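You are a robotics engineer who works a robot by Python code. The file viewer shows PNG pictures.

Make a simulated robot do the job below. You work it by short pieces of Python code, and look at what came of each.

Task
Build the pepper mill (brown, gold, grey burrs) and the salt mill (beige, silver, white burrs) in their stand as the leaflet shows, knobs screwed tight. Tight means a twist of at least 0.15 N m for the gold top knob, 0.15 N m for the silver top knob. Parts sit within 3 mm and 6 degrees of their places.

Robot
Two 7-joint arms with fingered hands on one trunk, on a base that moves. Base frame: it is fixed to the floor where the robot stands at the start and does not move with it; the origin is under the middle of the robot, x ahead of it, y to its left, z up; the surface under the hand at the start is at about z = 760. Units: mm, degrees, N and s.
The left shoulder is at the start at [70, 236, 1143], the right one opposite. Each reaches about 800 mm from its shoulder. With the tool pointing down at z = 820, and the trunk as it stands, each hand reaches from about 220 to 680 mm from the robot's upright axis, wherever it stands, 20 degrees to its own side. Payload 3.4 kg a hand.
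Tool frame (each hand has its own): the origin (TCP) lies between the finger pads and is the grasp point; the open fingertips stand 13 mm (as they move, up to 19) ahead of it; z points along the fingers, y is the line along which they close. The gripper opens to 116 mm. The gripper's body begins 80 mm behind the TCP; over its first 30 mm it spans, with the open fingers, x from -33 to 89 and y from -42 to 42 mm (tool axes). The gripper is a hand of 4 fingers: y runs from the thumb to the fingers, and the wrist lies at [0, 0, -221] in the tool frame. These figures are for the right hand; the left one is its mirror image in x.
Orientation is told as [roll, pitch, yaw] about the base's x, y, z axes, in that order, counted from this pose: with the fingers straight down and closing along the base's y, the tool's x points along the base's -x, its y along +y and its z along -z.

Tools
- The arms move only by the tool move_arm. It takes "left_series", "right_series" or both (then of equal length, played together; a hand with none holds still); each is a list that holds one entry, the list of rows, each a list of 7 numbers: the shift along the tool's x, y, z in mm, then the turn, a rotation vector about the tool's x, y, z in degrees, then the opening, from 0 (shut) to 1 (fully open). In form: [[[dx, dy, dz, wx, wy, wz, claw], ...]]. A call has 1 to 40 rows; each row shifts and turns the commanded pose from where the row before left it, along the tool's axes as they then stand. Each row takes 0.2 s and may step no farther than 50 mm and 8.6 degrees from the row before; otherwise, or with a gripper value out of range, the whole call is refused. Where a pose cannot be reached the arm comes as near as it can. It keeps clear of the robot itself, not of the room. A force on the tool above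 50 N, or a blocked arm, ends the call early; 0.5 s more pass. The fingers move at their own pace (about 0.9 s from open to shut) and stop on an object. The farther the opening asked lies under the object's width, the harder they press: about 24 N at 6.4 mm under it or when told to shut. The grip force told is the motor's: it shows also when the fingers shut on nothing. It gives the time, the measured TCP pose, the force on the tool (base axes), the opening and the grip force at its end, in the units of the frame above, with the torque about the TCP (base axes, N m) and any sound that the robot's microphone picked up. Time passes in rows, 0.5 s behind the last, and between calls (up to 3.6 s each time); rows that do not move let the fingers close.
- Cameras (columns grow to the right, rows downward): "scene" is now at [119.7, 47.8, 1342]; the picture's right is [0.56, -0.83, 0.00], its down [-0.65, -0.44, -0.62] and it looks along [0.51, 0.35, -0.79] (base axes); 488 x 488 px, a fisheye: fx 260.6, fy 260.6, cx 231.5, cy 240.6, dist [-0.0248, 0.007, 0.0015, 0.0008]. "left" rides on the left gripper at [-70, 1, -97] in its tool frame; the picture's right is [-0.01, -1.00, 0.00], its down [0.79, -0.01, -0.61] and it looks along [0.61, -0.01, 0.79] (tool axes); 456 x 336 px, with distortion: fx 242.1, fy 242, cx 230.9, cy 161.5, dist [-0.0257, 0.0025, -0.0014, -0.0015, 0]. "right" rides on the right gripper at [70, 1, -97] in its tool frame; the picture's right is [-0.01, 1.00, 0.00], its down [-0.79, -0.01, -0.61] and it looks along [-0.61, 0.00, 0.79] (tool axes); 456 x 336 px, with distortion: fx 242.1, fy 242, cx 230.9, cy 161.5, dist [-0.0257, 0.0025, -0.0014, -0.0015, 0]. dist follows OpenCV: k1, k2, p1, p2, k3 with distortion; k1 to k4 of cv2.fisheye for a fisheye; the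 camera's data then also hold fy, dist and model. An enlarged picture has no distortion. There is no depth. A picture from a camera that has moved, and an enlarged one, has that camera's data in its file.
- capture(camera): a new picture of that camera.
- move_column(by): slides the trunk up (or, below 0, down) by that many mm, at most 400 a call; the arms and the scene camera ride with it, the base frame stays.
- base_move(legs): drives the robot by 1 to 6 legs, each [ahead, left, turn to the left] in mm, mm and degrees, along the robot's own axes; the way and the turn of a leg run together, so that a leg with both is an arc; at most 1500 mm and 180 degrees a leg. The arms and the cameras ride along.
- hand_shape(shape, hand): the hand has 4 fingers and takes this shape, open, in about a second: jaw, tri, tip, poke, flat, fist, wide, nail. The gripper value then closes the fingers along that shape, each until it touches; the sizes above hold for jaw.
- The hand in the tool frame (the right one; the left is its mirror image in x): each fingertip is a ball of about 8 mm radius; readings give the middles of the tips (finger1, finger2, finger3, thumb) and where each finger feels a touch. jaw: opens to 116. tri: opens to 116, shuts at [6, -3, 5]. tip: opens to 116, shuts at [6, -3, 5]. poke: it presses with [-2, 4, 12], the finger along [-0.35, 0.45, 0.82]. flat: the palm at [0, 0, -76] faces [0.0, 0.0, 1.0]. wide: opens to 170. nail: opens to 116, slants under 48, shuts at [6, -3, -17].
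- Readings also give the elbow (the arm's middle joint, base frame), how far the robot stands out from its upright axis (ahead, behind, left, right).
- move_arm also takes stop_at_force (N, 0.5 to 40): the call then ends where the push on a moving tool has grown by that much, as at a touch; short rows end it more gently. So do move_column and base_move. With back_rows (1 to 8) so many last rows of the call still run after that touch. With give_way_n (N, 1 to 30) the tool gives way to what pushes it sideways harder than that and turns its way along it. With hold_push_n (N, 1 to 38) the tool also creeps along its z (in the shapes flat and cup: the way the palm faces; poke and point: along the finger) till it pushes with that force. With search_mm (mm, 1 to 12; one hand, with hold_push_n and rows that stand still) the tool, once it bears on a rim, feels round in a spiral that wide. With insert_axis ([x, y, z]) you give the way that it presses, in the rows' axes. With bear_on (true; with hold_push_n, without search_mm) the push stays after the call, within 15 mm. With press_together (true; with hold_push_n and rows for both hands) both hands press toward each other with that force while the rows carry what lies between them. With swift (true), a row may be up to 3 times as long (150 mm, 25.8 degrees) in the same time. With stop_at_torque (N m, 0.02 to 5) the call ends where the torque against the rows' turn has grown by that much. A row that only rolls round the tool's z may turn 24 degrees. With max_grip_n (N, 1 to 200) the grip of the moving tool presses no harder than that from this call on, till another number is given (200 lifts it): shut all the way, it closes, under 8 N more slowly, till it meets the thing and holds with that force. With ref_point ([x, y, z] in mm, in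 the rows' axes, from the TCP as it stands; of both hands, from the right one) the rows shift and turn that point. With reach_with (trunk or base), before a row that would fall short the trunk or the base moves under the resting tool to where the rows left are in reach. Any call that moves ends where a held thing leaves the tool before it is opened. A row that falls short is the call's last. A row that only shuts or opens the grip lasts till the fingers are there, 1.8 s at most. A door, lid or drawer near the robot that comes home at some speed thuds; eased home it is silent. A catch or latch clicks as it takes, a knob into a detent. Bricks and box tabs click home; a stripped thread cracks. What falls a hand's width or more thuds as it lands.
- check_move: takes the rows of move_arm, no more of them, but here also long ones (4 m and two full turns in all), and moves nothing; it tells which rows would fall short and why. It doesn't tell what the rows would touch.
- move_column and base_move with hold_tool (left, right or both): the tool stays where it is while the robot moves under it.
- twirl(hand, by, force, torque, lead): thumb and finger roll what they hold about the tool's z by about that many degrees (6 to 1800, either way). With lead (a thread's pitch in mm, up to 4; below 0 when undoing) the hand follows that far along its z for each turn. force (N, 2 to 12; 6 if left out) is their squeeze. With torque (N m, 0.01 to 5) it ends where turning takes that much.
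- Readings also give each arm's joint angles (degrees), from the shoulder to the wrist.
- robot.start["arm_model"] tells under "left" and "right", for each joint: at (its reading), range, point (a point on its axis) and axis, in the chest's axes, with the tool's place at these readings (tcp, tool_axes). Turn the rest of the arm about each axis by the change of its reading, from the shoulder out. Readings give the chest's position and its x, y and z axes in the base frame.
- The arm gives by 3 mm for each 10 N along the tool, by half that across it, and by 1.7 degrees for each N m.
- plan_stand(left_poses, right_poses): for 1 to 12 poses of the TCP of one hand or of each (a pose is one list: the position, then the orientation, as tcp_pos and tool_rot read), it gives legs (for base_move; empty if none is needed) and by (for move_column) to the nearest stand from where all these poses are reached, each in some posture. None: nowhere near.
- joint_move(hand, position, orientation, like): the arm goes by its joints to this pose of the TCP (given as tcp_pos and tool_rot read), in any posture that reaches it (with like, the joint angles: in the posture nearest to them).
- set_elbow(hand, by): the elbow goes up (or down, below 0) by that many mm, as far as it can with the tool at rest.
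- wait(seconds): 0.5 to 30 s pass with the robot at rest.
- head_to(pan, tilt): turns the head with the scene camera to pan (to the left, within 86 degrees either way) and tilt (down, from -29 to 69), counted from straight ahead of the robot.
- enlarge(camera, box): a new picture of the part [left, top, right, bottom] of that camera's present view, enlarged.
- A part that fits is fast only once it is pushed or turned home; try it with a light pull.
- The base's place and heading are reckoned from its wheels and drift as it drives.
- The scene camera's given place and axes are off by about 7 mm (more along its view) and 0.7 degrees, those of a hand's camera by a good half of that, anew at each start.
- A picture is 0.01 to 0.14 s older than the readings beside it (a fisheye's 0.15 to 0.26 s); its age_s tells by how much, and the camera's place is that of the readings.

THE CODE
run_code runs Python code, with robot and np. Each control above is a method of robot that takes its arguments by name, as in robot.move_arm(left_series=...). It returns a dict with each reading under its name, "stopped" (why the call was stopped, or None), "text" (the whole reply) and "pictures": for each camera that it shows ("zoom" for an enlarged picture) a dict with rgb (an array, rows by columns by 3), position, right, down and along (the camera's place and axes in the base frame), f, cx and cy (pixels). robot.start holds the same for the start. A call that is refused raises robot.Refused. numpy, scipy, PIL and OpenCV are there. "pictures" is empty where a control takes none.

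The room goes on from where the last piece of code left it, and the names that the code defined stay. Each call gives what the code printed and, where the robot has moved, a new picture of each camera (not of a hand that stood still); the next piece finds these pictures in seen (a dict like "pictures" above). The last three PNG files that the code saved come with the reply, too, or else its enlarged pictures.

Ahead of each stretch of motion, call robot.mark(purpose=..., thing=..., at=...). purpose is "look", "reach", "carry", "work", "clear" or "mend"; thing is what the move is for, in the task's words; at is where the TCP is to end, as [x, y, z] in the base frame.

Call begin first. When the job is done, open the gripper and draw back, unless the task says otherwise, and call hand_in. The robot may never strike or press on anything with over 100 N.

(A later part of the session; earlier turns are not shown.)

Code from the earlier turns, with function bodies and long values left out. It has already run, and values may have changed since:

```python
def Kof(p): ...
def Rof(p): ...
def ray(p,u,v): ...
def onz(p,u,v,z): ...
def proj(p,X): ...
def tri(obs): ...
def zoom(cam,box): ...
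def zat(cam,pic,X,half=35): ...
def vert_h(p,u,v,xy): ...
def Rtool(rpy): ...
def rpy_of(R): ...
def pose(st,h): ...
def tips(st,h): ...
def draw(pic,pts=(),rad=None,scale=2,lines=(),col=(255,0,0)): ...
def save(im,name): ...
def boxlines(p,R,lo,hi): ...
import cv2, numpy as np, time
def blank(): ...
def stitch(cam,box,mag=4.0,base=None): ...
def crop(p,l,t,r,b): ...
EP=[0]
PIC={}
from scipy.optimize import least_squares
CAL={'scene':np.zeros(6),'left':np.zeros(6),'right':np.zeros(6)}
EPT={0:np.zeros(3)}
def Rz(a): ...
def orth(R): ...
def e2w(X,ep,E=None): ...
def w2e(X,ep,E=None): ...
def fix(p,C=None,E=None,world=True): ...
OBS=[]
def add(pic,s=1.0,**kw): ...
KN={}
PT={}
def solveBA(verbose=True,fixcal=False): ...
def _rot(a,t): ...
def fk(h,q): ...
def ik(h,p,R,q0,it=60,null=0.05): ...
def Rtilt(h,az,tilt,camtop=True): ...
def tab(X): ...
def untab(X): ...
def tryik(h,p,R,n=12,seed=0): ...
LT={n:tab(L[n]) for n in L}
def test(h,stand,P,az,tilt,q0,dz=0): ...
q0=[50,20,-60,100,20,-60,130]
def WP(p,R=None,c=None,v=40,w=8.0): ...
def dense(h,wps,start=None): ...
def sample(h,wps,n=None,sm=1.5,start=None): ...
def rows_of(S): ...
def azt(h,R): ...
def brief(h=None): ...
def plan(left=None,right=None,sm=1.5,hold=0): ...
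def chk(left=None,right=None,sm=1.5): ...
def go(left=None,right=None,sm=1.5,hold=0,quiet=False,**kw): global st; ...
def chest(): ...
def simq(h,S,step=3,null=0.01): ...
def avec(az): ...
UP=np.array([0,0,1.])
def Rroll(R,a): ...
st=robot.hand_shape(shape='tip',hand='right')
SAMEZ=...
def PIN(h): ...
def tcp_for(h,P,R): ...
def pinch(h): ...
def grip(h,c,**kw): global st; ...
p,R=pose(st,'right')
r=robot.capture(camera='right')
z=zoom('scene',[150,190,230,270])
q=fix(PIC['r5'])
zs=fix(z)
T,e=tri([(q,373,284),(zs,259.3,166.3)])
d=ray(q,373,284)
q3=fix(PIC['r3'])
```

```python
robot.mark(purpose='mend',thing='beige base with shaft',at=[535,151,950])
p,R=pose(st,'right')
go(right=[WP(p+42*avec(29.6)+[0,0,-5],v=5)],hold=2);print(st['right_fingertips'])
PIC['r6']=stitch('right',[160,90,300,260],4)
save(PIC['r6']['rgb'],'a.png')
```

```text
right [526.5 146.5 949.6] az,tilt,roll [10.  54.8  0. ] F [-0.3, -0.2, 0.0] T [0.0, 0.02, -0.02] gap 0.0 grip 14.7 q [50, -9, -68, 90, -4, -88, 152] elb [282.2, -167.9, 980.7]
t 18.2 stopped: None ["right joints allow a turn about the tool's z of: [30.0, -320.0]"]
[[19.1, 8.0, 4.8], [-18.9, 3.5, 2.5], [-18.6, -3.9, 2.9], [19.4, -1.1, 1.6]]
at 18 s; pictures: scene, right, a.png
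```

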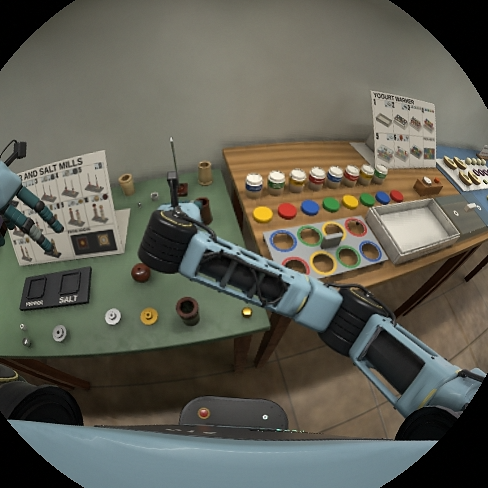

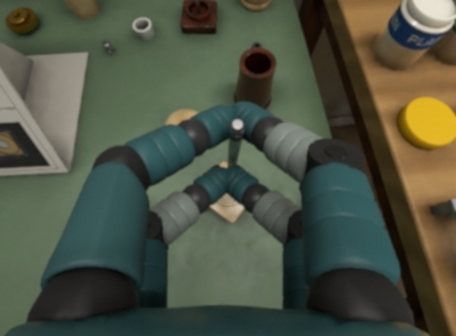

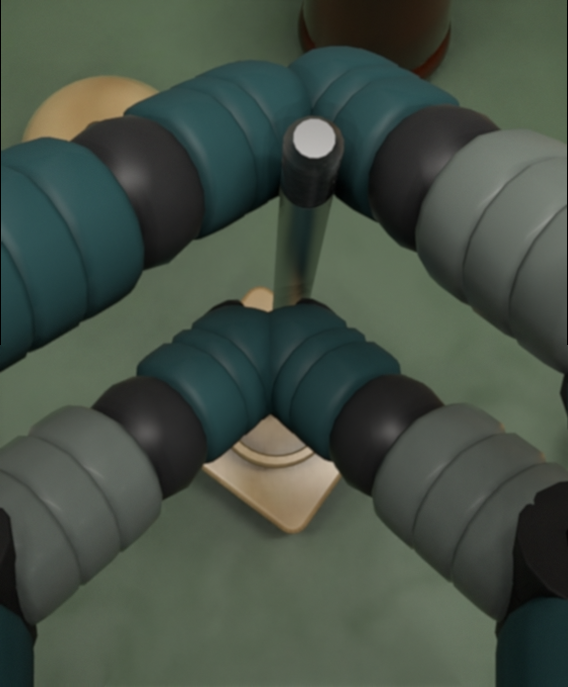

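```python
q=fix(PIC['r6'])
T=onz(q,314,138,982);a=onz(q,293,535,775);b=onz(q,260,287,781);F=(a+b)/2
print(T,a,b,F,np.linalg.norm(a-b),np.degrees(np.arctan2(*(b-a)[1::-1])))
print(onz(q,276,466,784))
```

```text
[528.11 142.14 982.  ] [506.32 138.91 775.  ] [576.02 160.91 781.  ] [541.17 149.91 778.  ] 73.33980133845985 17.514312771992703
[523.62 146.78 784.  ]
at 18 s; pictures: none, as the robot has not moved
```

```python
p,R=pose(st,'right')
go(right=[WP(p+13*avec(30.7),v=3)],quiet=True)
p,R=pose(st,'right')
robot.mark(purpose='mend',thing='beige base with shaft',at=[530,125,840])
C=np.array([542.,150.,0])
R1=Rtilt('right',62,55)
go(right=[WP(p,c=0.3),WP(tcp_for('right',C-30*avec(25)+915*UP,Rtilt('right',25,55)),Rtilt('right',25,55),0.7,v=20),WP(tcp_for('right',C-35*avec(62)+825*UP,R1),R1,0.7,v=25)],hold=3)
PIC['r7']=stitch('right',[150,70,310,250],4)
save(PIC['r7']['rgb'],'a.png');print(st['right_fingertips'])
```

```text
right [530.5 122.8 843.7] az,tilt,roll [62.09 55.    0.29] F [0.0, -0.6, 0.4] T [0.03, 0.01, -0.02] gap 80.9 grip 0.1 q [55, 20, -77, 88, 53, -34, 95] elb [288.1, -301.7, 993.5]
t 23.2 stopped: None ["right joints allow a turn about the tool's z of: [110.0, -360.0]"]
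[[19.1, 47.6, 4.6], [-18.3, 49.2, 4.2], [-19.1, -49.0, 5.2], [18.5, -49.0, 5.1]]
at 23 s; pictures: scene, right, a.png
```

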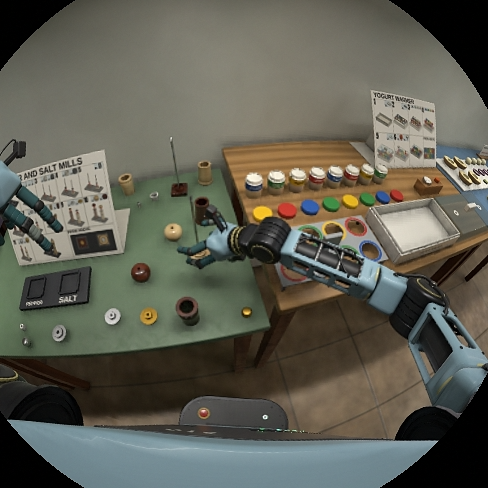

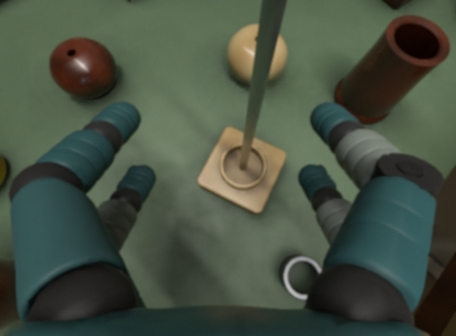

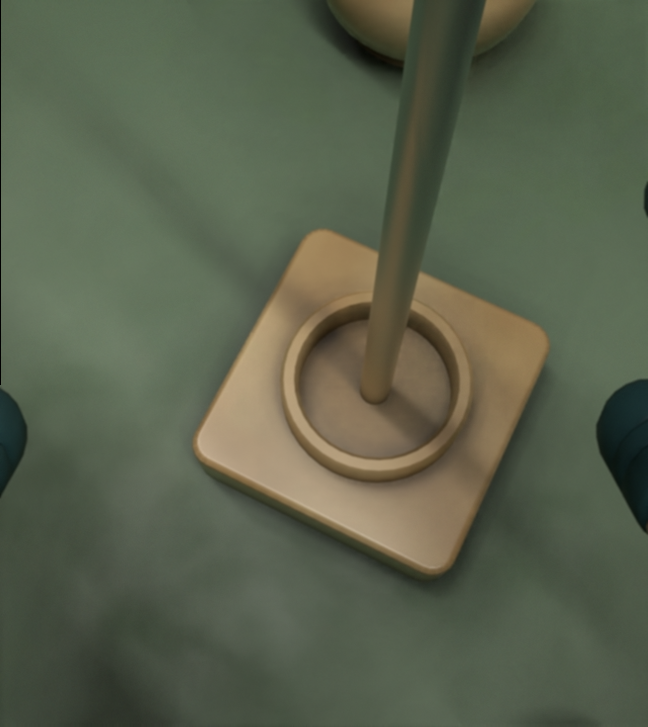

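```python
lib6='''
from scipy.ndimage import map_coordinates,gaussian_filter1d
def edges(q,X,X2,rng,pol=0,sig=1.0):
    """X: curve points, X2: the same moved a little outward. pol +1: brighter outside"""
    a=proj(q,X);b=proj(q,X2);t=np.gradient(a,axis=0);t/=np.linalg.norm(t,axis=1,keepdims=True)+1e-9
    n=np.c_[t[:,1],-t[:,0]];n*=np.sign(((b-a)*n).sum(1))[:,None]
    s=np.arange(-rng-3,rng+3.01,0.25);img=q['rgb'];pr=0
    for o in (-1.5,0,1.5):
        xy=a[:,None]+n[:,None]*s[None,:,None]+t[:,None]*o
        pr=pr+np.stack([map_coordinates(img[...,c],[xy[...,1],xy[...,0]],order=1,output=np.float32,mode='nearest') for c in range(3)],-1)/3
    g=gaussian_filter1d(pr,sig*4,axis=1,order=1)*4
    m=np.linalg.norm(g,axis=2) if pol==0 else np.maximum(pol*g.sum(2)/1.73,0)
    mw=m*np.exp(-0.5*(s/(rng*1.2))**2)*(np.abs(s)<=rng);k=mw.argmax(1);I=np.arange(len(k))
    for _ in range(4):
        k=np.clip(k+(m[I,np.minimum(k+1,len(s)-1)]>m[I,k]).astype(int)-(m[I,k-1]>m[I,k]).astype(int),1,len(s)-2)
    y0,y1,y2=m[I,k-1],m[I,k],m[I,k+1];d=np.clip(0.5*(y0-y2)/(y0-2*y1+y2-1e-9),-1,1)
    H,W=img.shape[:2];ok=(a[:,0]>3)&(a[:,0]<W-4)&(a[:,1]>3)&(a[:,1]<H-4)
    return a+n*(s[k]+d*0.25)[:,None],n,y1*ok
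def fitmodel(views,model,x0,rngs=(5,3,2),prior=None,minw=1.5,sig=1.0):
    """model(x,q) -> list of (X,X2,pol)"""
    x=np.array(x0,float);x0=x.copy()
    for rng in rngs:
        Es=[[edges(q,X,X2,rng,pol,sig) for X,X2,pol in model(x,q)] for q in views]
        def res(x):
            r=[]
            for q,E in zip(views,Es):
                for (X,_,_),(e,n,w) in zip(model(x,q),E): r.append(((proj(q,X)-e)*n).sum(1)*np.clip((w-minw)/4,0,1))
            if prior is not None: r.append((x-x0)/prior*1.0)
            return np.concatenate(r)
        s=least_squares(res,x,loss='cauchy',f_scale=0.6);x=s.x
    r=s.fun[:len(s.fun)-(len(x) if prior is not None else 0)];r=r[r!=0]
    return x,(float(np.median(np.abs(r))) if len(r) else 9.,float(np.mean(np.abs(r)<1)) if len(r) else 0.)
def circ(C,r,n=48,a0=0,a1=360,R=None):
    a=np.radians(np.linspace(a0,a1,n));v=np.c_[np.cos(a),np.sin(a),0*a]
    if R is not None: v=v@R.T
    return np.asarray(C,float)+r*v
def cc(C,r,pol=0,**k): return (circ(C,r,**k),circ(C,r+0.2,**k),pol)
def fitcircle(q,C,r,pol=0,fr=True,rngs=(5,3,2),**k):
    z=C[2]
    x,e=fitmodel([q],lambda x,q:[cc([x[0],x[1],z],x[2],pol,**k)],[C[0],C[1],r],rngs,prior=np.array([50,50,3 if fr else 0.001]))
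    return np.array([x[0],x[1],z]),x[2],e
def seg(A,B,out,pol=0,n=20):
    X=np.linspace(A,B,n);return (X,X+0.2*np.asarray(out,float),pol)
def square(C,half,yaw,inset=5,pol=0,sides=range(4)):
    o=[]
    for k in sides:
        a=avec(yaw+90*k);b=avec(yaw+90*k+90);m=np.asarray(C,float)+a*half;o.append(seg(m-b*(half-inset),m+b*(half-inset),a,pol))
    return o
def show(q,curves,name=None,margin=25,size=420,pts=()):
    a=np.vstack([proj(q,c[0] if isinstance(c,tuple) else c) for c in curves]);lo=a.min(0)-margin;hi=a.max(0)+margin;m=(lo+hi)/2;hw=(hi-lo).max()/2
    s=size/(2*hw);M=np.array([[s,0,size/2-s*m[0]],[0,s,size/2-s*m[1]]]);im=cv2.warpAffine(q['rgb'],M,(size,size),flags=cv2.INTER_CUBIC)
    for c in list(curves)+[np.atleast_2d(p) for p in pts]:
        for u,v in (proj(q,c[0] if isinstance(c,tuple) else c)-m)*s+size/2: cv2.circle(im,(int(u*16),int(v*16)),12,(255,0,0),-1,cv2.LINE_AA,4)
    if name: save(im,name)
    return im
def sheet(ims,name,cols=4):
    ims=list(ims);ims+=[np.zeros_like(ims[0])]*((-len(ims))%min(cols,len(ims)));cols=min(cols,len(ims))
    save(np.vstack([np.hstack(ims[i:i+cols]) for i in range(0,len(ims),cols)]),name)
'''
exec(lib6)
PIC['r8']=stitch('right',[30,0,456,320],3)
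add('r8',s=1.5)
CR=dict(wcone=(3.6,1),smid=(5,1),stop=(3.7,1),gtop=(3.7,1),bhead=(3.7,1),yhead=(3.7,1),bup=(15,1),yup=(15,1),blow=(15,1),ylow=(15,1),gring=(10.3,1),wring=(10.3,1))
q8=fix(PIC['r8'])
for n in ('bhead','yhead','blow','gring'): u,v=proj(q8,PT[n])[0];OBS.append(('r8',n,u,v,1.5))
ims=[]
for i,o in enumerate(OBS):
    if o[1] in CR:
        q=fix(PIC[o[0]]);C0=onz(q,o[2],o[3],PT[o[1]][2]);C,r_,e=fitcircle(q,C0,*CR[o[1]],rngs=(7,3,2) if o[0]=='r8' else (3,2))
        u,v=proj(q,C)[0];print(o[0],o[1],'%.1f %.1f r %.2f'%(u-o[2],v-o[3],r_),np.array(e),end=' | ')
        good=e[1]>0.75
        if good: OBS[i]=(o[0],o[1],u,v,0.6)
        elif o[0]=='r8': OBS[i]=(o[0],o[1],u,v,3.)
        ims.append(show(q,[circ(C,r_,24)],size=120,margin=8))
sheet(ims,'a.png',10)
```

```text
s0 wcone -0.5 -0.6 r 3.47 [0.05 1.  ] | s0 smid -0.3 0.0 r 5.13 [0.03 1.  ] | s0 stop -0.2 -0.2 r 3.73 [0.03 1.  ] | s0 gtop -0.3 -1.1 r 3.74 [0.01 1.  ] | s0 bup -1.5 1.2 r 16.03 [0.42 0.85] | s0 bhead -0.3 0.2 r 3.92 [0.03 1.  ] | s0 gring 1.0 -0.3 r 11.34 [0.04 1.  ] | l0 wcone -0.5 -0.2 r 3.45 [0.04 1.  ] | l0 smid -0.1 -0.1 r 5.11 [0.05 1.  ] | l0 stop -0.5 -0.3 r 3.66 [0.03 1.  ] | l0 gtop 0.3 -0.2 r 3.72 [0.03 1.  ] | l0 bup -3.4 3.2 r 15.75 [0.2 0.9] | r0 bhead -0.3 0.2 r 3.80 [0.04 1.  ] | r0 gring -1.8 2.1 r 11.22 [0.06 1.  ] | s1 wcone -0.1 -0.5 r 3.48 [0.04 1.  ] | s1 smid -1.4 0.7 r 5.10 [0.05 0.98] | s1 stop -0.9 -0.8 r 3.71 [0.03 1.  ] | s1 gtop 0.2 -0.9 r 3.71 [0.03 1.  ] | s1 bup -0.4 -1.0 r 16.05 [0.32 0.85] | s1 bhead -0.0 0.2 r 3.88 [0.02 1.  ] | s1 gring -0.1 -2.2 r 11.32 [0.03 1.  ] | s1 wring -1.9 -1.0 r 11.00 [0.1 1. ] | s1 yup -0.6 -0.2 r 15.72 [0.15 1.  ] | s0 wring 0.2 -1.3 r 11.08 [0.06 1.  ] | s0 yup 0.0 -0.9 r 15.67 [0.1 1. ] | r2 yhead -0.2 -0.3 r 3.70 [0.02 1.  ] |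 r2 gring 0.3 -0.9 r 11.27 [0.08 1.  ] | r2 bup 1.1 -2.1 r 16.26 [0.49 0.65] | r2 bhead -2.3 0.8 r 3.72 [0.05 0.95] | r2 blow 0.5 1.1 r 15.83 [0.21 0.95] | s2 yhead -0.5 -0.0 r 3.92 [0.05 1.  ] | s2 gring -2.2 -2.0 r 11.36 [0.05 0.98] | s2 bhead 0.1 -0.5 r 3.93 [0.03 1.  ] | s2 wring -1.6 -2.5 r 11.12 [0.05 1.  ] | s2 yup -1.7 1.2 r 15.67 [0.09 1.  ] | s2 ylow -0.4 0.3 r 15.84 [0.1 1. ] | s2 blow 0.1 1.4 r 15.90 [0.12 1.  ] | r0 yhead 0.0 -0.3 r 3.63 [0.03 1.  ] | r0 blow -0.5 -0.7 r 15.61 [0.24 0.96] | r0 ylow -0.3 -0.5 r 15.27 [0.39 1.  ] | r8 bhead -9.7 0.2 r 3.18 [0.18 1.  ] | r8 yhead 13.5 -0.7 r 11.03 [0.79 0.69] | r8 blow -9.7 -9.5 r 16.17 [0.21 0.83] | r8 gring -8.4 -1.0 r 11.42 [0.06 1.  ] |
at 23 s; pictures: a.png
```

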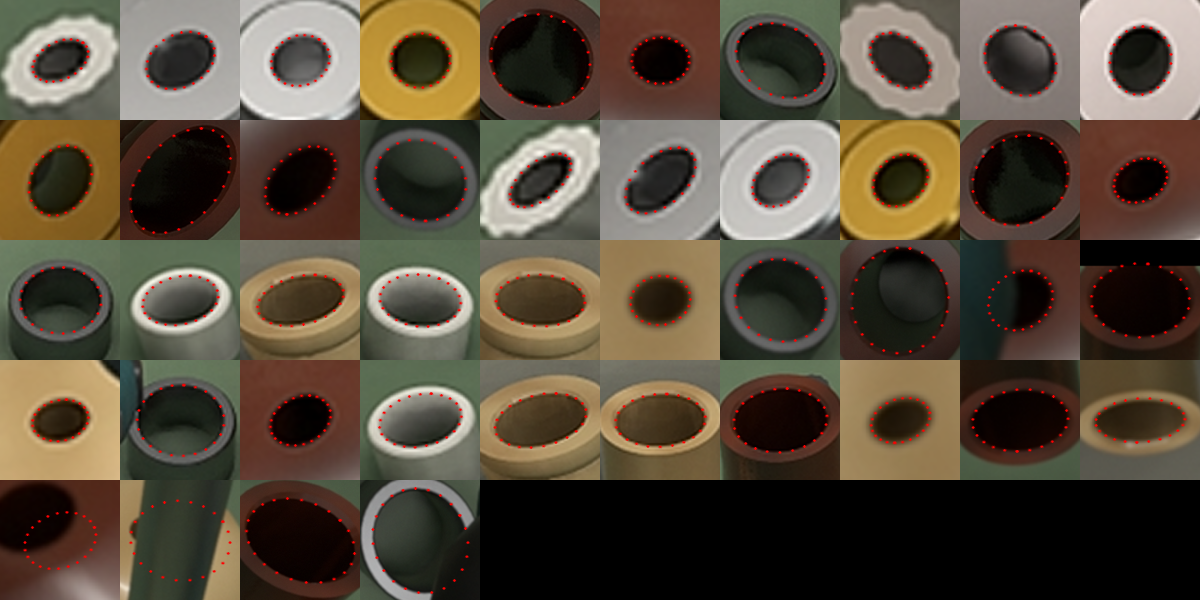

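```python
OBS[:]=[o for o in OBS if not (o[0]=='r8' and o[1] in('yhead','bhead')) and not ('tip' in o[1] and o[1][0] in 'lr' and o[0][0]!='s')]
q8=fix(PIC['r8']);u,v=proj(q8,PT['bhead'])[0]
C,r_,e=fitcircle(q8,onz(q8,u-17,v-10,PT['bhead'][2]),3.8,1,rngs=(6,3,2));print(r_,e);OBS.append(('r8','bhead',*proj(q8,C)[0],0.6))
lib3b='''
from scipy.sparse import lil_matrix
PP={}
def fixp(pn,C=None,E=None,D=None):
    p=PIC[pn];d=(D if D is not None else PP).get(pn,np.zeros(6));C=dict(C or CAL);C[p['cam']]=C[p['cam']]+d;return fix(p,C,E)
def solveBA(verbose=True):
    cnt={}
    for o in OBS: cnt[o[1]]=cnt.get(o[1],0)+1
    names=sorted(n for n in cnt if n not in KN and cnt[n]>1)
    for n in names:
        if n not in PT: PT[n]=tri([(fix(PIC[o[0]]),o[2],o[3]) for o in OBS if o[1]==n])[0]
    by={}
    for o in OBS:
        if o[1] in KN or o[1] in names: by.setdefault(o[0],[]).append(o)
    pics=list(by);eps=sorted({PIC[p]['ep'] for p in pics}-{0});cams=['scene','left','right']
    x0=np.concatenate([CAL[c] for c in cams]+[EPT[e] for e in eps]+[PT[n] for n in names]+[PP.get(p,np.zeros(6)) for p in pics])
    k1=18+3*len(eps);k2=k1+3*len(names)
    def unpack(x):
        C={c:x[6*i:6*i+6] for i,c in enumerate(cams)};E=dict(EPT);E.update({e:x[18+3*i:21+3*i] for i,e in enumerate(eps)})
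        return C,E,{n:x[k1+3*i:k1+3*i+3] for i,n in enumerate(names)},{p:x[k2+6*i:k2+6*i+6] for i,p in enumerate(pics)}
    def res(x,show=False):
        C,E,P,D=unpack(x);r=[]
        for pn,os_ in by.items():
            q=fixp(pn,C,E,D);X=np.array([e2w(KN[o[1]][1],KN[o[1]][0],E) if o[1] in KN else P[o[1]] for o in os_])
            d=proj(q,X)-np.array([o[2:4] for o in os_]);r.append((d/np.array([o[4] for o in os_])[:,None]).ravel())
            r.append(D[pn]/([.25,.25,.25,.04,.04,.04] if PIC[pn]['cam']=='scene' else [.35,.35,.35,.08,.08,.08]))
            if show: print(pn,D[pn],{o[1]:tuple(np.round(e,1).tolist()) for o,e in zip(os_,d) if np.abs(e).max()>2.2*o[4]})
        r.append(C['scene']/[6,6,9,.7,.7,.7]);r.append(C['left']/[3.5,3.5,5,.4,.4,.4]);r.append(C['right']/[3.5,3.5,5,.4,.4,.4])
        for g in SAMEZ:
            z=np.array([P[n][2] for n in g if n in P])
            if len(z)>1: r.append((z-z.mean())/0.1)
        return np.concatenate(r)
    s=least_squares(res,x0,loss='soft_l1',f_scale=2.,x_scale='jac',max_nfev=25)
    C,E,P,D=unpack(s.x);CAL.update(C);EPT.update(E);PT.update(P);PP.update(D)
    if verbose:
        res(s.x,True);sd=np.sqrt(np.diag(np.linalg.pinv(s.jac.T@s.jac)))
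        for i,c in enumerate(cams): print(c,CAL[c],'+-',sd[6*i:6*i+6])
        for e in eps: print('ep',e,EPT[e])
    return P
'''
exec(lib3b)
P=solveBA();print({n:P[n].round(1).tolist() for n in P})
```

```text
3.9275048441163394 (0.032552690474726455, 1.0)
s0 [ 0.13  0.08  0.   -0.01  0.03  0.01] {'bfoot': (-3.4, -0.4)}
l0 [ 0.02 -0.01 -0.03  0.    0.   -0.  ] {}
r0 [ 0.05 -0.05 -0.65 -0.03  0.04 -0.08] {}
s1 [-0.1   0.03 -0.05  0.01 -0.05 -0.03] {'R1': (-0.1, -4.1)}
r2 [-0.11 -0.08  0.33  0.05 -0.04  0.01] {}
s2 [-0.04 -0.13  0.04  0.01  0.01  0.02] {'ytip': (-0.8, -3.6)}
r1 [-0.02 -0.11 -0.02  0.03 -0.   -0.  ] {}
r8 [ 0.09  0.25  0.2  -0.04  0.02  0.05] {}
scene [-2.84 -9.36  3.69  0.89  0.27  0.49] +- [0.91 1.12 1.18 0.1  0.08 0.11]
left [ 2.5  -1.22 -8.99  0.04  0.06 -0.09] +- [1.74 2.08 1.36 0.3  0.18 0.18]
right [ 1.05 -0.5  -2.55  0.12  0.56 -0.26] +- [0.53 0.43 1.22 0.09 0.1  0.13]
{'P1': [302.7, 635.2, 775.7], 'R1': [322.6, 570.5, 775.7], 'T1': [372.4, 453.2, 775.7], 'bfoot': [802.8, 242.4, 786.5], 'bhead': [467.1, 279.2, 797.2], 'blow': [685.2, 141.0, 833.1], 'btip': [813.8, 246.0, 978.4], 'bup': [363.8, 127.6, 826.2], 'gring': [547.6, 41.5, 777.3], 'gtop': [352.0, 230.4, 777.9], 'leafBR': [717.4, 400.5, 765.5], 'leafFL': [437.0, 768.4, 765.5], 'leafFR': [531.9, 357.3, 765.5], 'leafTR': [680.0, 393.6, 1024.6], 'smid': [255.1, 473.7, 779.4], 'stop': [335.1, 327.2, 777.9], 'wcone': [238.1, 622.8, 775.3], 'wring': [773.7, 326.6, 777.3], 'yfoot': [480.9, 124.2, 786.5], 'yhead': [611.9, 219.0, 797.2], 'ylow': [875.8, 163.3, 833.1], 'ytip': [485.3, 125.1, 978.4], 'yup': [808.0, 439.8, 826.2]}
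at 23 s; pictures: none, as the robot has not moved
```

```python
def basemodel(x,q):
    cx,cy,yaw,half,zt,zc,ro,ri,zb=x;o=[]
    for k in range(4):
        a=avec(yaw+90*k);front=(q['position'][:2]-[cx,cy]-a[:2]*half)@a[:2]>0
        if not front: o+=square([cx,cy,zt-0.5],half-0.3,yaw,6,0,[k])
        else: o+=square([cx,cy,zb+0.5],half-0.3,yaw,6,0,[k])
    azc=np.degrees(np.arctan2(q['position'][1]-cy,q['position'][0]-cx))
    o.append(cc([cx,cy,zc],ri,0,a0=azc-150,a1=azc+150));o.append(cc([cx,cy,zc],ro,0,a0=azc-80,a1=azc+80,n=24))
    return o
V=[fixp(k) for k in ('r1','r2','s1')]
x,e=fitmodel(V,basemodel,[482.5,124.5,-14.3,27,778,785,17.5,15,763],(6,3,2));print(x,e)
ims=[show(q,basemodel(x,q)) for q in V]
q7=fix(PIC['r7']);c=np.array([onz(q7,u,v,x[4]) for u,v in [(313,223),(557,334),(443,582),(187,452)]]);c0=c.mean(0);yw=np.degrees(np.arctan2(*(c[0]-c[3])[1::-1]));print(c0,yw)
x2,e=fitmodel([q7],basemodel,[c0[0],c0[1],yw,*x[3:]],(8,4,2),prior=np.array([9,9,9,.01,.01,.01,.01,.01,.01]));print(x2,e)
x3,e=fitmodel([q7],basemodel,x2,(4,2),prior=np.array([9,9,9,.01,3,3,.01,.01,3]));print(x3,e)
ims.append(show(q7,basemodel(x3,q7)));sheet(ims,'a.png',2)
```

```text
[484.85 125.43 -14.22  27.42 776.87 783.62  17.8   15.6  757.55] (0.23873380671745104, 0.8982300884955752)
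[548.82 131.44 776.87] 35.80679624414543
[549.07 132.09  36.81  27.68 776.87 783.62  17.8   15.76 757.55] (0.22269464445680118, 0.722972972972973)
[549.05 132.09  35.88  27.68 776.14 783.73  17.8   15.76 755.25] (0.19998466448704916, 0.7567567567567568)
at 23 s; pictures: a.png
```

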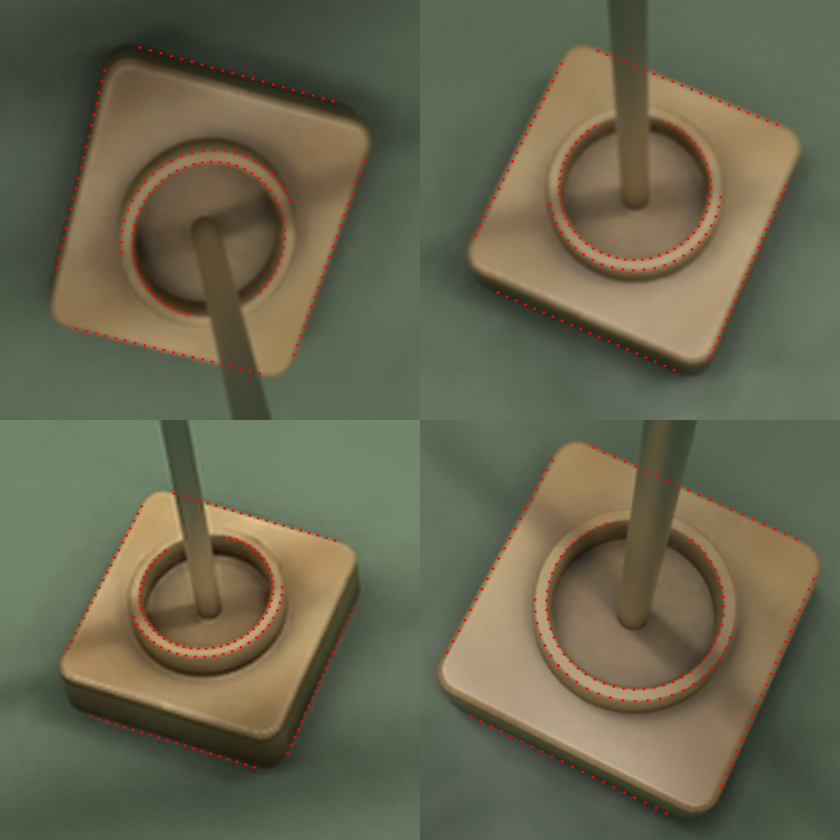

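```python
C=np.array([549.0,132.1,0]);R1=Rtilt('right',36,55);G=C-7*avec(36)
robot.mark(purpose='reach',thing='beige base with shaft',at=list(tcp_for('right',G+773*UP,R1)))
go(right=[WP(tcp_for('right',G-8*avec(40)+795*UP,R1),R1,0.62,v=20),WP(tcp_for('right',G+778*UP,R1),R1,0.62,v=10)]);print(pinch('right'))
go(right=[WP(tcp_for('right',G+764*UP,R1),R1,0.62,v=1.5)],sm=0,stop_at_force=2.5);print(pinch('right'),tips(st,'right'))
```

```text
right [547.4 133.2 796.5] az,tilt,roll [36.02 54.9  -0.06] F [0.4, -0.1, -0.9] T [-0.01, 0.02, 0.0] gap 71.9 grip 0.0 q [39, 6, -68, 82, 5, -45, 131] elb [250.3, -241.2, 934.7]
t 25.1 stopped: None ["right joints allow a turn about the tool's z of: [70.0, -360.0]"]
[541.86 129.2  778.08]
right [549.2 133.2 786.4] az,tilt,roll [36.02 54.9  -0.06] F [0.1, 0.5, 0.7] T [-0.01, 0.01, 0.01] gap 72.3 grip 0.0 q [38, 6, -68, 80, 5, -44, 131] elb [246.3, -237.4, 934.2]
t 27.7 stopped: stopped in row 10 (right hand): the force on the tool changed by as much as was asked; the commanded pose now lies on the row's line, as far along as the tool got ["right joints allow a turn about the tool's z of: [70.0, -360.0]", "stopped in row 10 (right hand): the force on the tool changed by as much as was asked; the commanded pose now lies on the row's line, as far along as the tool got"]
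[543.66 129.2  767.98] [[586.76 106.7  799.28]
 [569.45  94.04 767.54]
 [517.67 164.45 767.39]
 [535.16 177.24 799.1 ]]
at 28 s; pictures: scene, right
```

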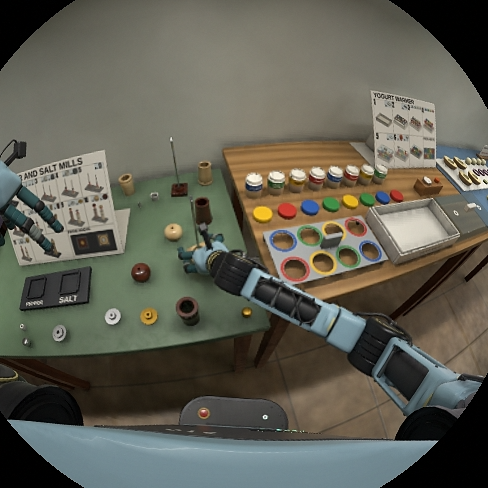

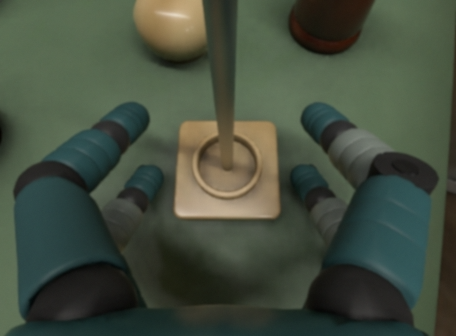

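```python
ZT=760.
PIC['r9']=stitch('right',[165,105,295,230],4);q9=fix(PIC['r9'])
def topmodel(x,q):
    cx,cy,yaw,half,zt,zc,ro,ri=x
    azc=np.degrees(np.arctan2(q['position'][1]-cy,q['position'][0]-cx))
    return square([cx,cy,zt-0.5],half-0.2,yaw,6,0,[0,1,3])+[cc([cx,cy,zc],ri,0,a0=azc-150,a1=azc+150)]
x,e=fitmodel([q9],topmodel,[549,132.1,36,27.5,777,784,17.8,15.6],(10,4,2),prior=np.array([9,9,9,3,.01,3,.01,3]));print(x,e)
x,e=fitmodel([q9,q7],topmodel,x,(6,4,2),prior=np.array([9,9,9,3,3,3,.01,3]));print(x,e)
sheet([show(q,topmodel(x,q)) for q in (q9,q7)],'a.png')
print((np.array([x[0],x[1],0])-pinch('right'))@Rz(36))
```

```text
[547.29 131.21  35.57  27.86 777.   785.6   17.8   15.59] (0.12744621274519388, 0.9903846153846154)
[548.25 131.96  35.56  28.72 772.98 781.76  17.8   16.11] (0.2775947900775523, 0.6201923076923077)
[   5.34   -0.46 -767.98]
at 28 s; pictures: a.png
```

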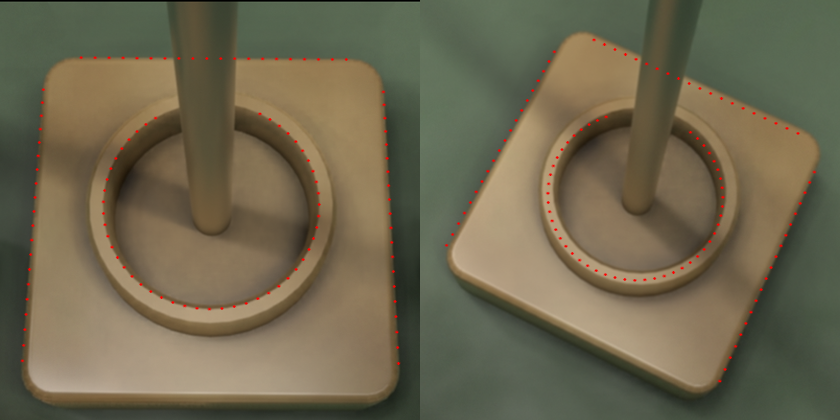

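```python
p,R=pose(st,'right')
go(right=[WP(p-2.3*avec(36)+[0,0,4.2],Rtilt('right',35.6,55),0.54,v=3)],sm=0.5)
print(pinch('right'))
grip('right',0.0,max_grip_n=14)
PIC['r10']=stitch('right',[165,105,295,230],4);save(PIC['r10']['rgb'],'a.png')
```

```text
right [547.2 130.1 789.6] az,tilt,roll [35.62 54.7  -0.06] F [0.4, -0.2, 0.3] T [0.0, 0.01, -0.03] gap 62.7 grip 0.0 q [38, 6, -68, 81, 4, -45, 131] elb [245.9, -239.3, 930.9]
t 28.8 stopped: None ["right joints allow a turn about the tool's z of: [70.0, -360.0]"]
[541.58 126.1  771.2 ]
right [547.3 129.9 789.7] az,tilt,roll [35.62 54.7  -0.06] F [0.6, 1.1, -0.9] T [0.02, 0.02, -0.02] gap 14.5 grip 14.0 q [38, 6, -68, 81, 4, -45, 131] elb [248.9, -242.2, 934.5]
t 34.0 stopped: None ['right_touch: [-, [-19.6, 26.6, 4.3], [-18.2, -28.7, 4.8], -]', "right joints allow a turn about the tool's z of: [70.0, -360.0]"]
[[18.7, 5.7, 3.1], [-18.3, 32.1, 4.1], [-18.6, -33.1, 4.6], [19.2, -3.8, 4.2]]
at 37 s; pictures: scene, right, a.png
```

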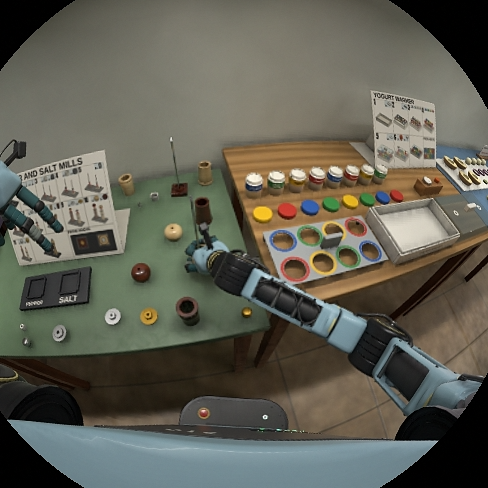

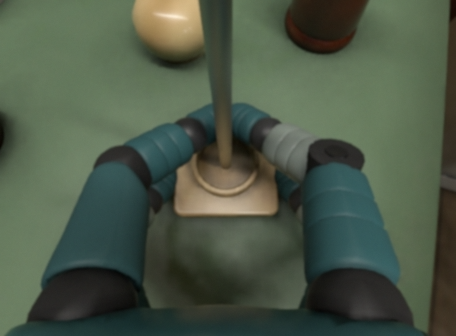

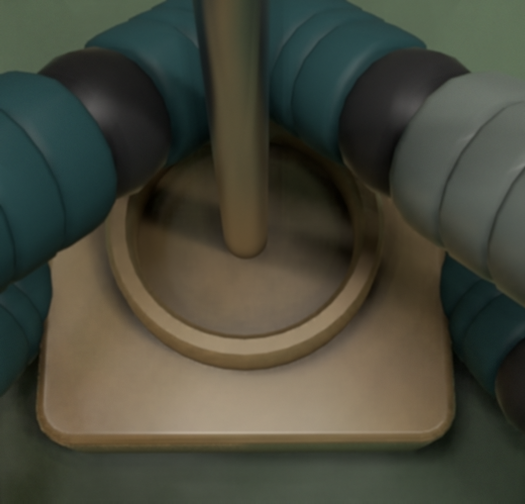

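```python
robot.mark(purpose='carry',thing='beige base with shaft',at=[404,497,800])
p,R=pose(st,'right')
go(right=[WP(p+[0,0,15],v=6)],hold=4);print(st['right_mean force'],st['right_fingertips'])
PIC['r11']=stitch('right',[165,105,295,230],4);save(np.hstack([PIC['r10']['rgb'][:500],PIC['r11']['rgb'][:500]]),'a.png')
```

```text
right [548.3 132.  806.4] az,tilt,roll [35.62 54.7  -0.06] F [-0.5, -0.6, -0.5] T [0.03, 0.0, -0.01] gap 14.5 grip 13.6 q [38, 7, -67, 84, 6, -47, 130] elb [249.2, -241.3, 932.3]
t 39.1 stopped: None ['right_touch: [-, [-19.1, 27.1, 4.5], [-19.1, -29.2, 3.7], -]', "right joints allow a turn about the tool's z of: [70.0, -360.0]"]
[-0.09, -0.03, -0.77] [[18.7, 5.7, 3.1], [-18.3, 32.1, 4.1], [-18.6, -33.1, 4.6], [19.2, -3.8, 4.2]]
at 42 s; pictures: scene, right, a.png
```

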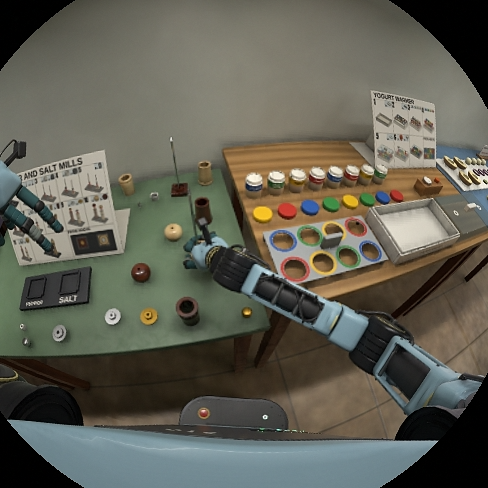

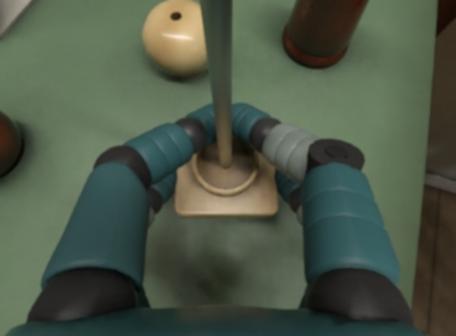

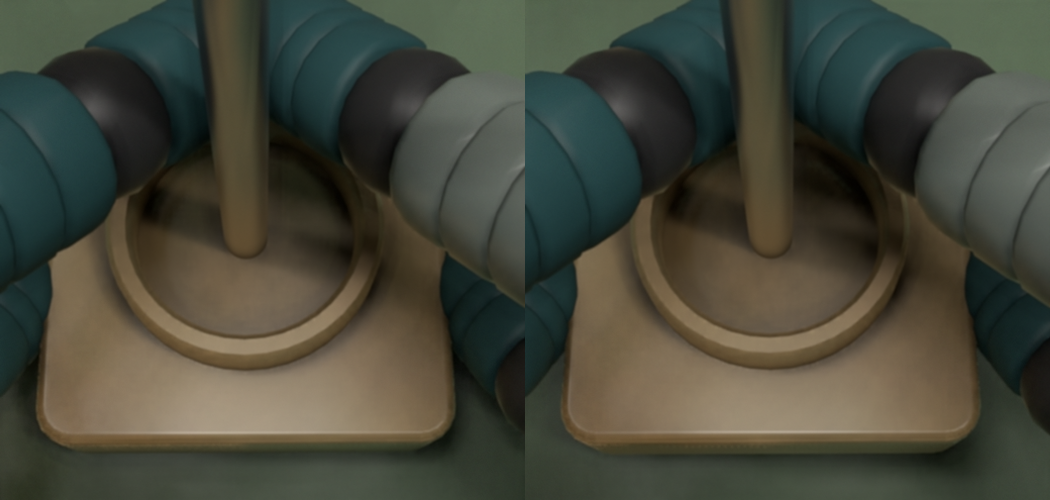

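```python
LT.update(saltP=tab(onz(fixp('s0'),792,928,775)),pepP=tab(onz(fixp('s0'),590,880,775)))
for n in ('wcone','smid','gring','wring','blow','ylow','bup','yup','stop','gtop','bhead','yhead'): LT[n]=tab(PT[n])
LT['hid']=tab(onz(fixp('s2'),620,445,777));print(LT['hid'],LT['saltP'],LT['pepP'])
def test(h,stand,P,az,tilt,q0,dz=0):
    w,u,hd=stand;R=Rtilt(h,az-hd,tilt)
    p=(np.array(P)-[w,u,1143+dz])@Rz(hd)-R@PIN(h);q,e,pts=ik(h,p,R,q0,it=100)
    el=pts[3]@Rz(hd).T+[w,u,1143+dz]
    return '%s e%.0f el%s wr%s'%(np.round(q).astype(int).tolist(),e,np.round(el).astype(int).tolist(),np.round(pts[5]).astype(int).tolist())
for stand in [(-240,450,15),(-250,500,10)]:
    print(stand)
    for n,z,az,t in [('saltP',785,90,55),('pepP',785,0,55),('saltP',785,35,60),('saltP',1030,35,60),('pepP',785,25,60),('pepP',1030,25,60),('bbase',771,-18,55),('hid',770,-35,60),('wring',770,0,60),('spring',770,22,60),('ylow',815,-10,60),('blow',815,-20,60),('gring',770,-10,60)]:
        print(' R',n,z,az,test('right',stand,[*LT[n][:2],z],az,t,q0))
    for n,z,az in [('saltP',785,-25),('saltP',1030,-25),('wcone',770,-40),('smid',770,-40)]:
        print(' L',n,z,az,test('left',stand,[*LT[n][:2],z],az,60,q0))
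```

```text
[451.65  76.62 777.  ] [210.73 520.86 775.  ] [210.37 651.65 775.  ]
(-240, 450, 15)
 R saltP 785 90 [44, 51, -73, 104, 96, -31, 42] e0 el[73, 86, 1009] wr[409, -217, -212]
 R pepP 785 0 [14, -19, -53, 77, -51, -81, 160] e0 el[-65, 365, 904] wr[319, 123, -213]
 R saltP 785 35 [-6, 23, -40, 121, -17, -49, 126] e0 el[-93, 151, 883] wr[278, -112, -228]
 R saltP 1030 35 [37, 23, -42, 141, 13, -97, 130] e0 el[76, 195, 948] wr[278, -112, 17]
 R pepP 785 25 [7, -5, -52, 95, -40, -59, 140] e0 el[-77, 295, 876] wr[304, 46, -228]
 R pepP 1030 25 [41, -9, -54, 112, -15, -101, 131] e0 el[50, 350, 952] wr[304, 46, 17]
 R bbase 771 -18 [30, 25, -8, 61, -8, -44, 133] e0 el[61, 171, 940] wr[520, -386, -226]
 R hid 770 -35 [14, 15, 13, 79, -30, -49, 139] e0 el[-6, 189, 894] wr[452, -397, -243]
 R wring 770 0 [23, 25, -13, 71, -1, -35, 123] e0 el[34, 166, 922] wr[495, -340, -243]
 R spring 770 22 [26, 43, -36, 78, 30, -23, 113] e0 el[41, 98, 963] wr[473, -352, -243]
 R ylow 815 -10 [39, 43, -24, 49, 24, -26, 118] e0 el[79, 105, 997] wr[506, -502, -198]
 R blow 815 -20 [-10, 23, 15, 110, -7, -53, 126] e0 el[-99, 125, 892] wr[349, -392, -198]
 R gring 770 -10 [116, 145, -145, 124, -15, -24, 160] e55 el[-244, 26, 1025] wr[170, -450, -221]
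 L saltP 785 -25 [11, 23, -53, 112, 1, -43, 115] e0 el[-192, 793, 891] wr[311, 72, -228]
 L saltP 1030 -25 [45, 20, -49, 131, 27, -82, 124] e0 el[-60, 818, 973] wr[311, 72, 17]
 L wcone 770 -40 [23, 77, -72, 123, 36, 0, 103] e0 el[-262, 956, 1068] wr[273, 300, -243]
 L smid 770 -40 [-3, 51, -56, 132, 2, -27, 114] e0 el[-280, 887, 954] wr[208, 164, -243]
(-250, 500, 10)
 R saltP 785 90 [41, 49, -66, 99, 103, -39, 31] e0 el[27, 114, 1000] wr[427, -231, -212]
 R pepP 785 0 [10, -15, -53, 85, -50, -77, 154] e0 el[-95, 379, 892] wr[308, 100, -212]
 R saltP 785 35 [-3, 29, -40, 122, -8, -45, 123] e0 el[-113, 162, 895] wr[288, -138, -228]
 R saltP 1030 35 [38, 32, -39, 142, 24, -89, 129] e1 el[43, 180, 965] wr[289, -138, 17]
 R pepP 785 25 [5, 0, -51, 100, -35, -56, 134] e0 el[-105, 309, 872] wr[300, 21, -228]
 R pepP 1030 25 [40, -4, -53, 118, -9, -99, 129] e0 el[36, 353, 948] wr[300, 21, 17]
 R bbase 771 -18 [42, 24, -17, 44, -2, -35, 129] e0 el[62, 207, 973] wr[552, -391, -226]
 R hid 770 -35 [22, 19, 7, 67, -26, -44, 139] e0 el[-5, 209, 915] wr[486, -407, -243]
 R wring 770 0 [32, 26, -21, 60, 8, -29, 119] e0 el[30, 194, 945] wr[524, -347, -243]
 R spring 770 22 [41, 45, -55, 67, 49, -15, 103] e0 el[36, 130, 994] wr[503, -361, -243]
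 R ylow 815 -10 [63, 32, -49, 11, 75, -13, 73] e6 el[102, 193, 1049] wr[544, -503, -197]
 R blow 815 -20 [-4, 31, 10, 101, 0, -49, 127] e0 el[-103, 136, 910] wr[383, -411, -198]
 R gring 770 -10 [125, 140, -145, 116, 3, -20, 142] e54 el[-257, 66, 1009] wr[204, -484, -220]
 L saltP 785 -25 [8, 17, -52, 110, -7, -46, 118] e0 el[-178, 808, 881] wr[305, 47, -228]
 L saltP 1030 -25 [44, 14, -50, 129, 19, -87, 126] e0 el[-32, 821, 964] wr[305, 47, 17]
 L wcone 770 -40 [-9, 70, -41, 128, 16, -10, 116] e0 el[-263, 990, 1030] wr[247, 271, -243]
 L smid 770 -40 [-7, 43, -56, 131, -8, -33, 118] e0 el[-263, 907, 927] wr[194, 131, -243]
at 42 s; pictures: none, as the robot has not moved
```

```python
LOG=[]
_go=go
def go(left=None,right=None,**kw):
    pre={h:(pose(st,h),np.array(st[h+'_joint angles'])) for h in ('left','right')}
    r=_go(left,right,**kw)
    for h,w in (('left',left),('right',right)):
        if w: LOG.append((h,pre[h],w,pose(st,h),np.array(st[h+'_joint angles']),st['stopped']))
    return r
R2=Rtilt('right',74.2,54.7);p,R=pose(st,'right')
go(right=[WP(p+[0,0,45],v=20),WP(tcp_for('right',[455,40,850],R2),R2,v=25,w=5)])
def leg_to(x,y,hd):
    x0,y0,h0=st['robot x, y, heading'];th=hd-h0;D=np.array([x-x0,y-y0,0])@Rz(h0+th/2)
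    k=1 if abs(th)<1e-3 else np.radians(th)/(2*np.sin(np.radians(th/2)));return [float(D[0]*k),float(D[1]*k),float(th)]
M1=untab([-240,450,0]);lg=leg_to(M1[0]-6,M1[1]+3,32.0);print(M1,lg)
st=robot.base_move(legs=[lg]);brief();print(st['robot x, y, heading'],st['chest position'],st['chest axes'])
```

```text
right [456.6  44.2 865.9] az,tilt,roll [73.64 54.8   0.4 ] F [-0.6, 0.0, -0.4] T [0.0, 0.01, 0.0] gap 14.5 grip 13.5 q [53, 41, -76, 110, 73, -34, 75] elb [254.0, -395.8, 1014.2]
t 46.6 stopped: None ['right_touch: [-, [-19.1, 27.1, 4.4], [-18.9, -29.3, 3.4], -]', "right joints allow a turn about the tool's z of: [130.0, -360.0]"]
[ -5.16 296.4    0.  ] [77.18584563459082, 287.41069348071335, 32.0]
left [  75.1  778.2 1093.8] az,tilt,roll [-83.76   0.22  -0.2 ] F [0.1, -0.1, 0.4] T [-0.02, 0.02, -0.01] gap 116.0 grip 0.1 q [17, 100, 12, 121, -65, 109, -56] elb [-211.5, 757.8, 1203.7]
right [355.5 574.4 864.8] az,tilt,roll [106.54  54.7    0.4 ] F [-0.1, -0.7, -0.4] T [0.02, -0.02, -0.01] gap 14.5 grip 14.6 q [53, 41, -76, 110, 73, -35, 75] elb [422.7, 93.8, 1017.4]
t 57.5 stopped: None ['right_touch: [-, [-19.3, 26.9, 5.0], [-18.9, -29.2, 3.6], -]']
[-4.8, 292.2, 32.5] [-3.7, 294.5, 1143.6] [[0.8419, 0.5396, -0.002], [-0.5396, 0.8419, -0.0014], [0.001, 0.0023, 1.0]]
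at 58 s; pictures: scene, right, left
```

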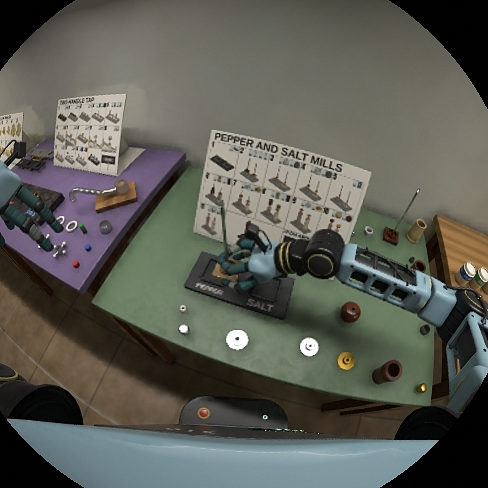

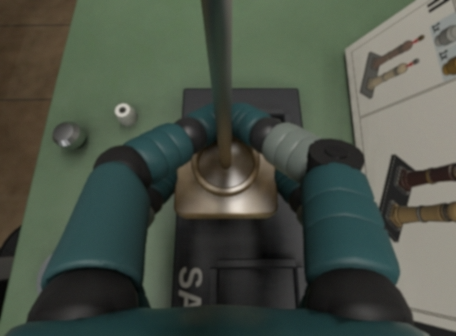

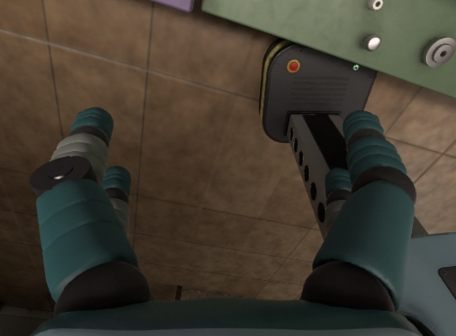

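```python
EP[0]=1;EPT[1]=np.zeros(3)
PIC['s3']=stitch('scene',[165,120,440,400],4.5)
PIC['r12']=stitch('right',[40,60,440,320],3)
PIC['l1']=stitch('left',[340,0,456,87],4)
save(PIC['s3']['rgb'],'a.png');save(PIC['r12']['rgb'],'b.png')
```

```text
at 79 s; pictures: b.png
```

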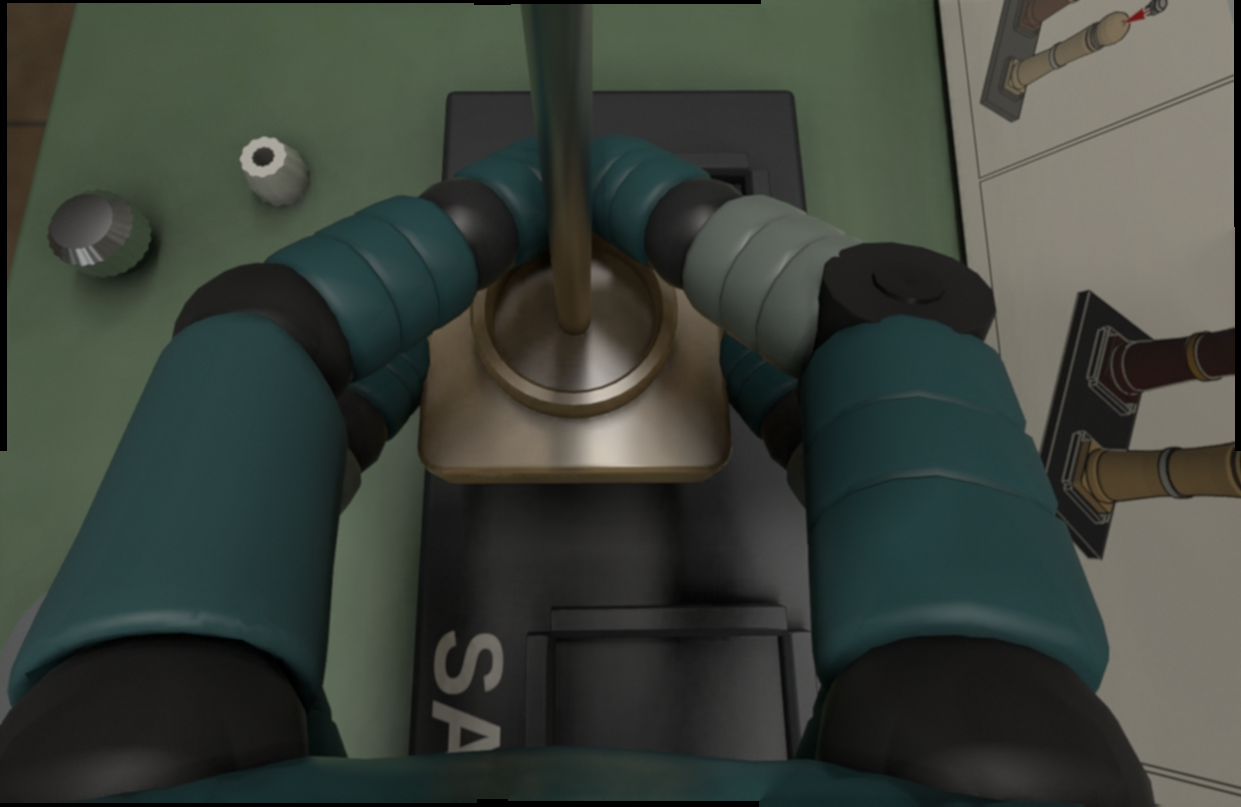

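```python
im=PIC['s3']['rgb'];print(im.shape,PIC['s3']['cx'],PIC['s3']['cy'])
q=fix(PIC['s3']);print({n:proj(q,PT[n])[0].round().tolist() for n in PT})
save(im[:800,:1200],'a.png');save(im[500:1700,:1500],'b.png')
```

```text
(2102, 1910, 3) 383.7805282731 878.0584964984993
{'P1': [223.0, 1088.0], 'R1': [339.0, 1127.0], 'T1': [577.0, 1182.0], 'bfoot': [1231.0, 848.0], 'bhead': [994.0, 1221.0], 'bup': [1334.0, 1640.0], 'gring': [1556.0, 1406.0], 'gtop': [996.0, 1509.0], 'leafFR': [871.0, 1073.0], 'smid': [410.0, 1342.0], 'stop': [772.0, 1399.0], 'wcone': [156.0, 1192.0], 'yfoot': [1339.0, 1408.0], 'ytip': [1716.0, 1232.0], 'leafBR': [921.0, 837.0], 'leafFL': [210.0, 839.0], 'leafTR': [1106.0, 525.0], 'wring': [1072.0, 824.0], 'yup': [948.0, 667.0], 'btip': [1445.0, 584.0], 'blow': [1440.0, 1021.0], 'yhead': [1202.0, 1076.0], 'ylow': [1447.0, 784.0]}
at 79 s; pictures: a.png, b.png
```

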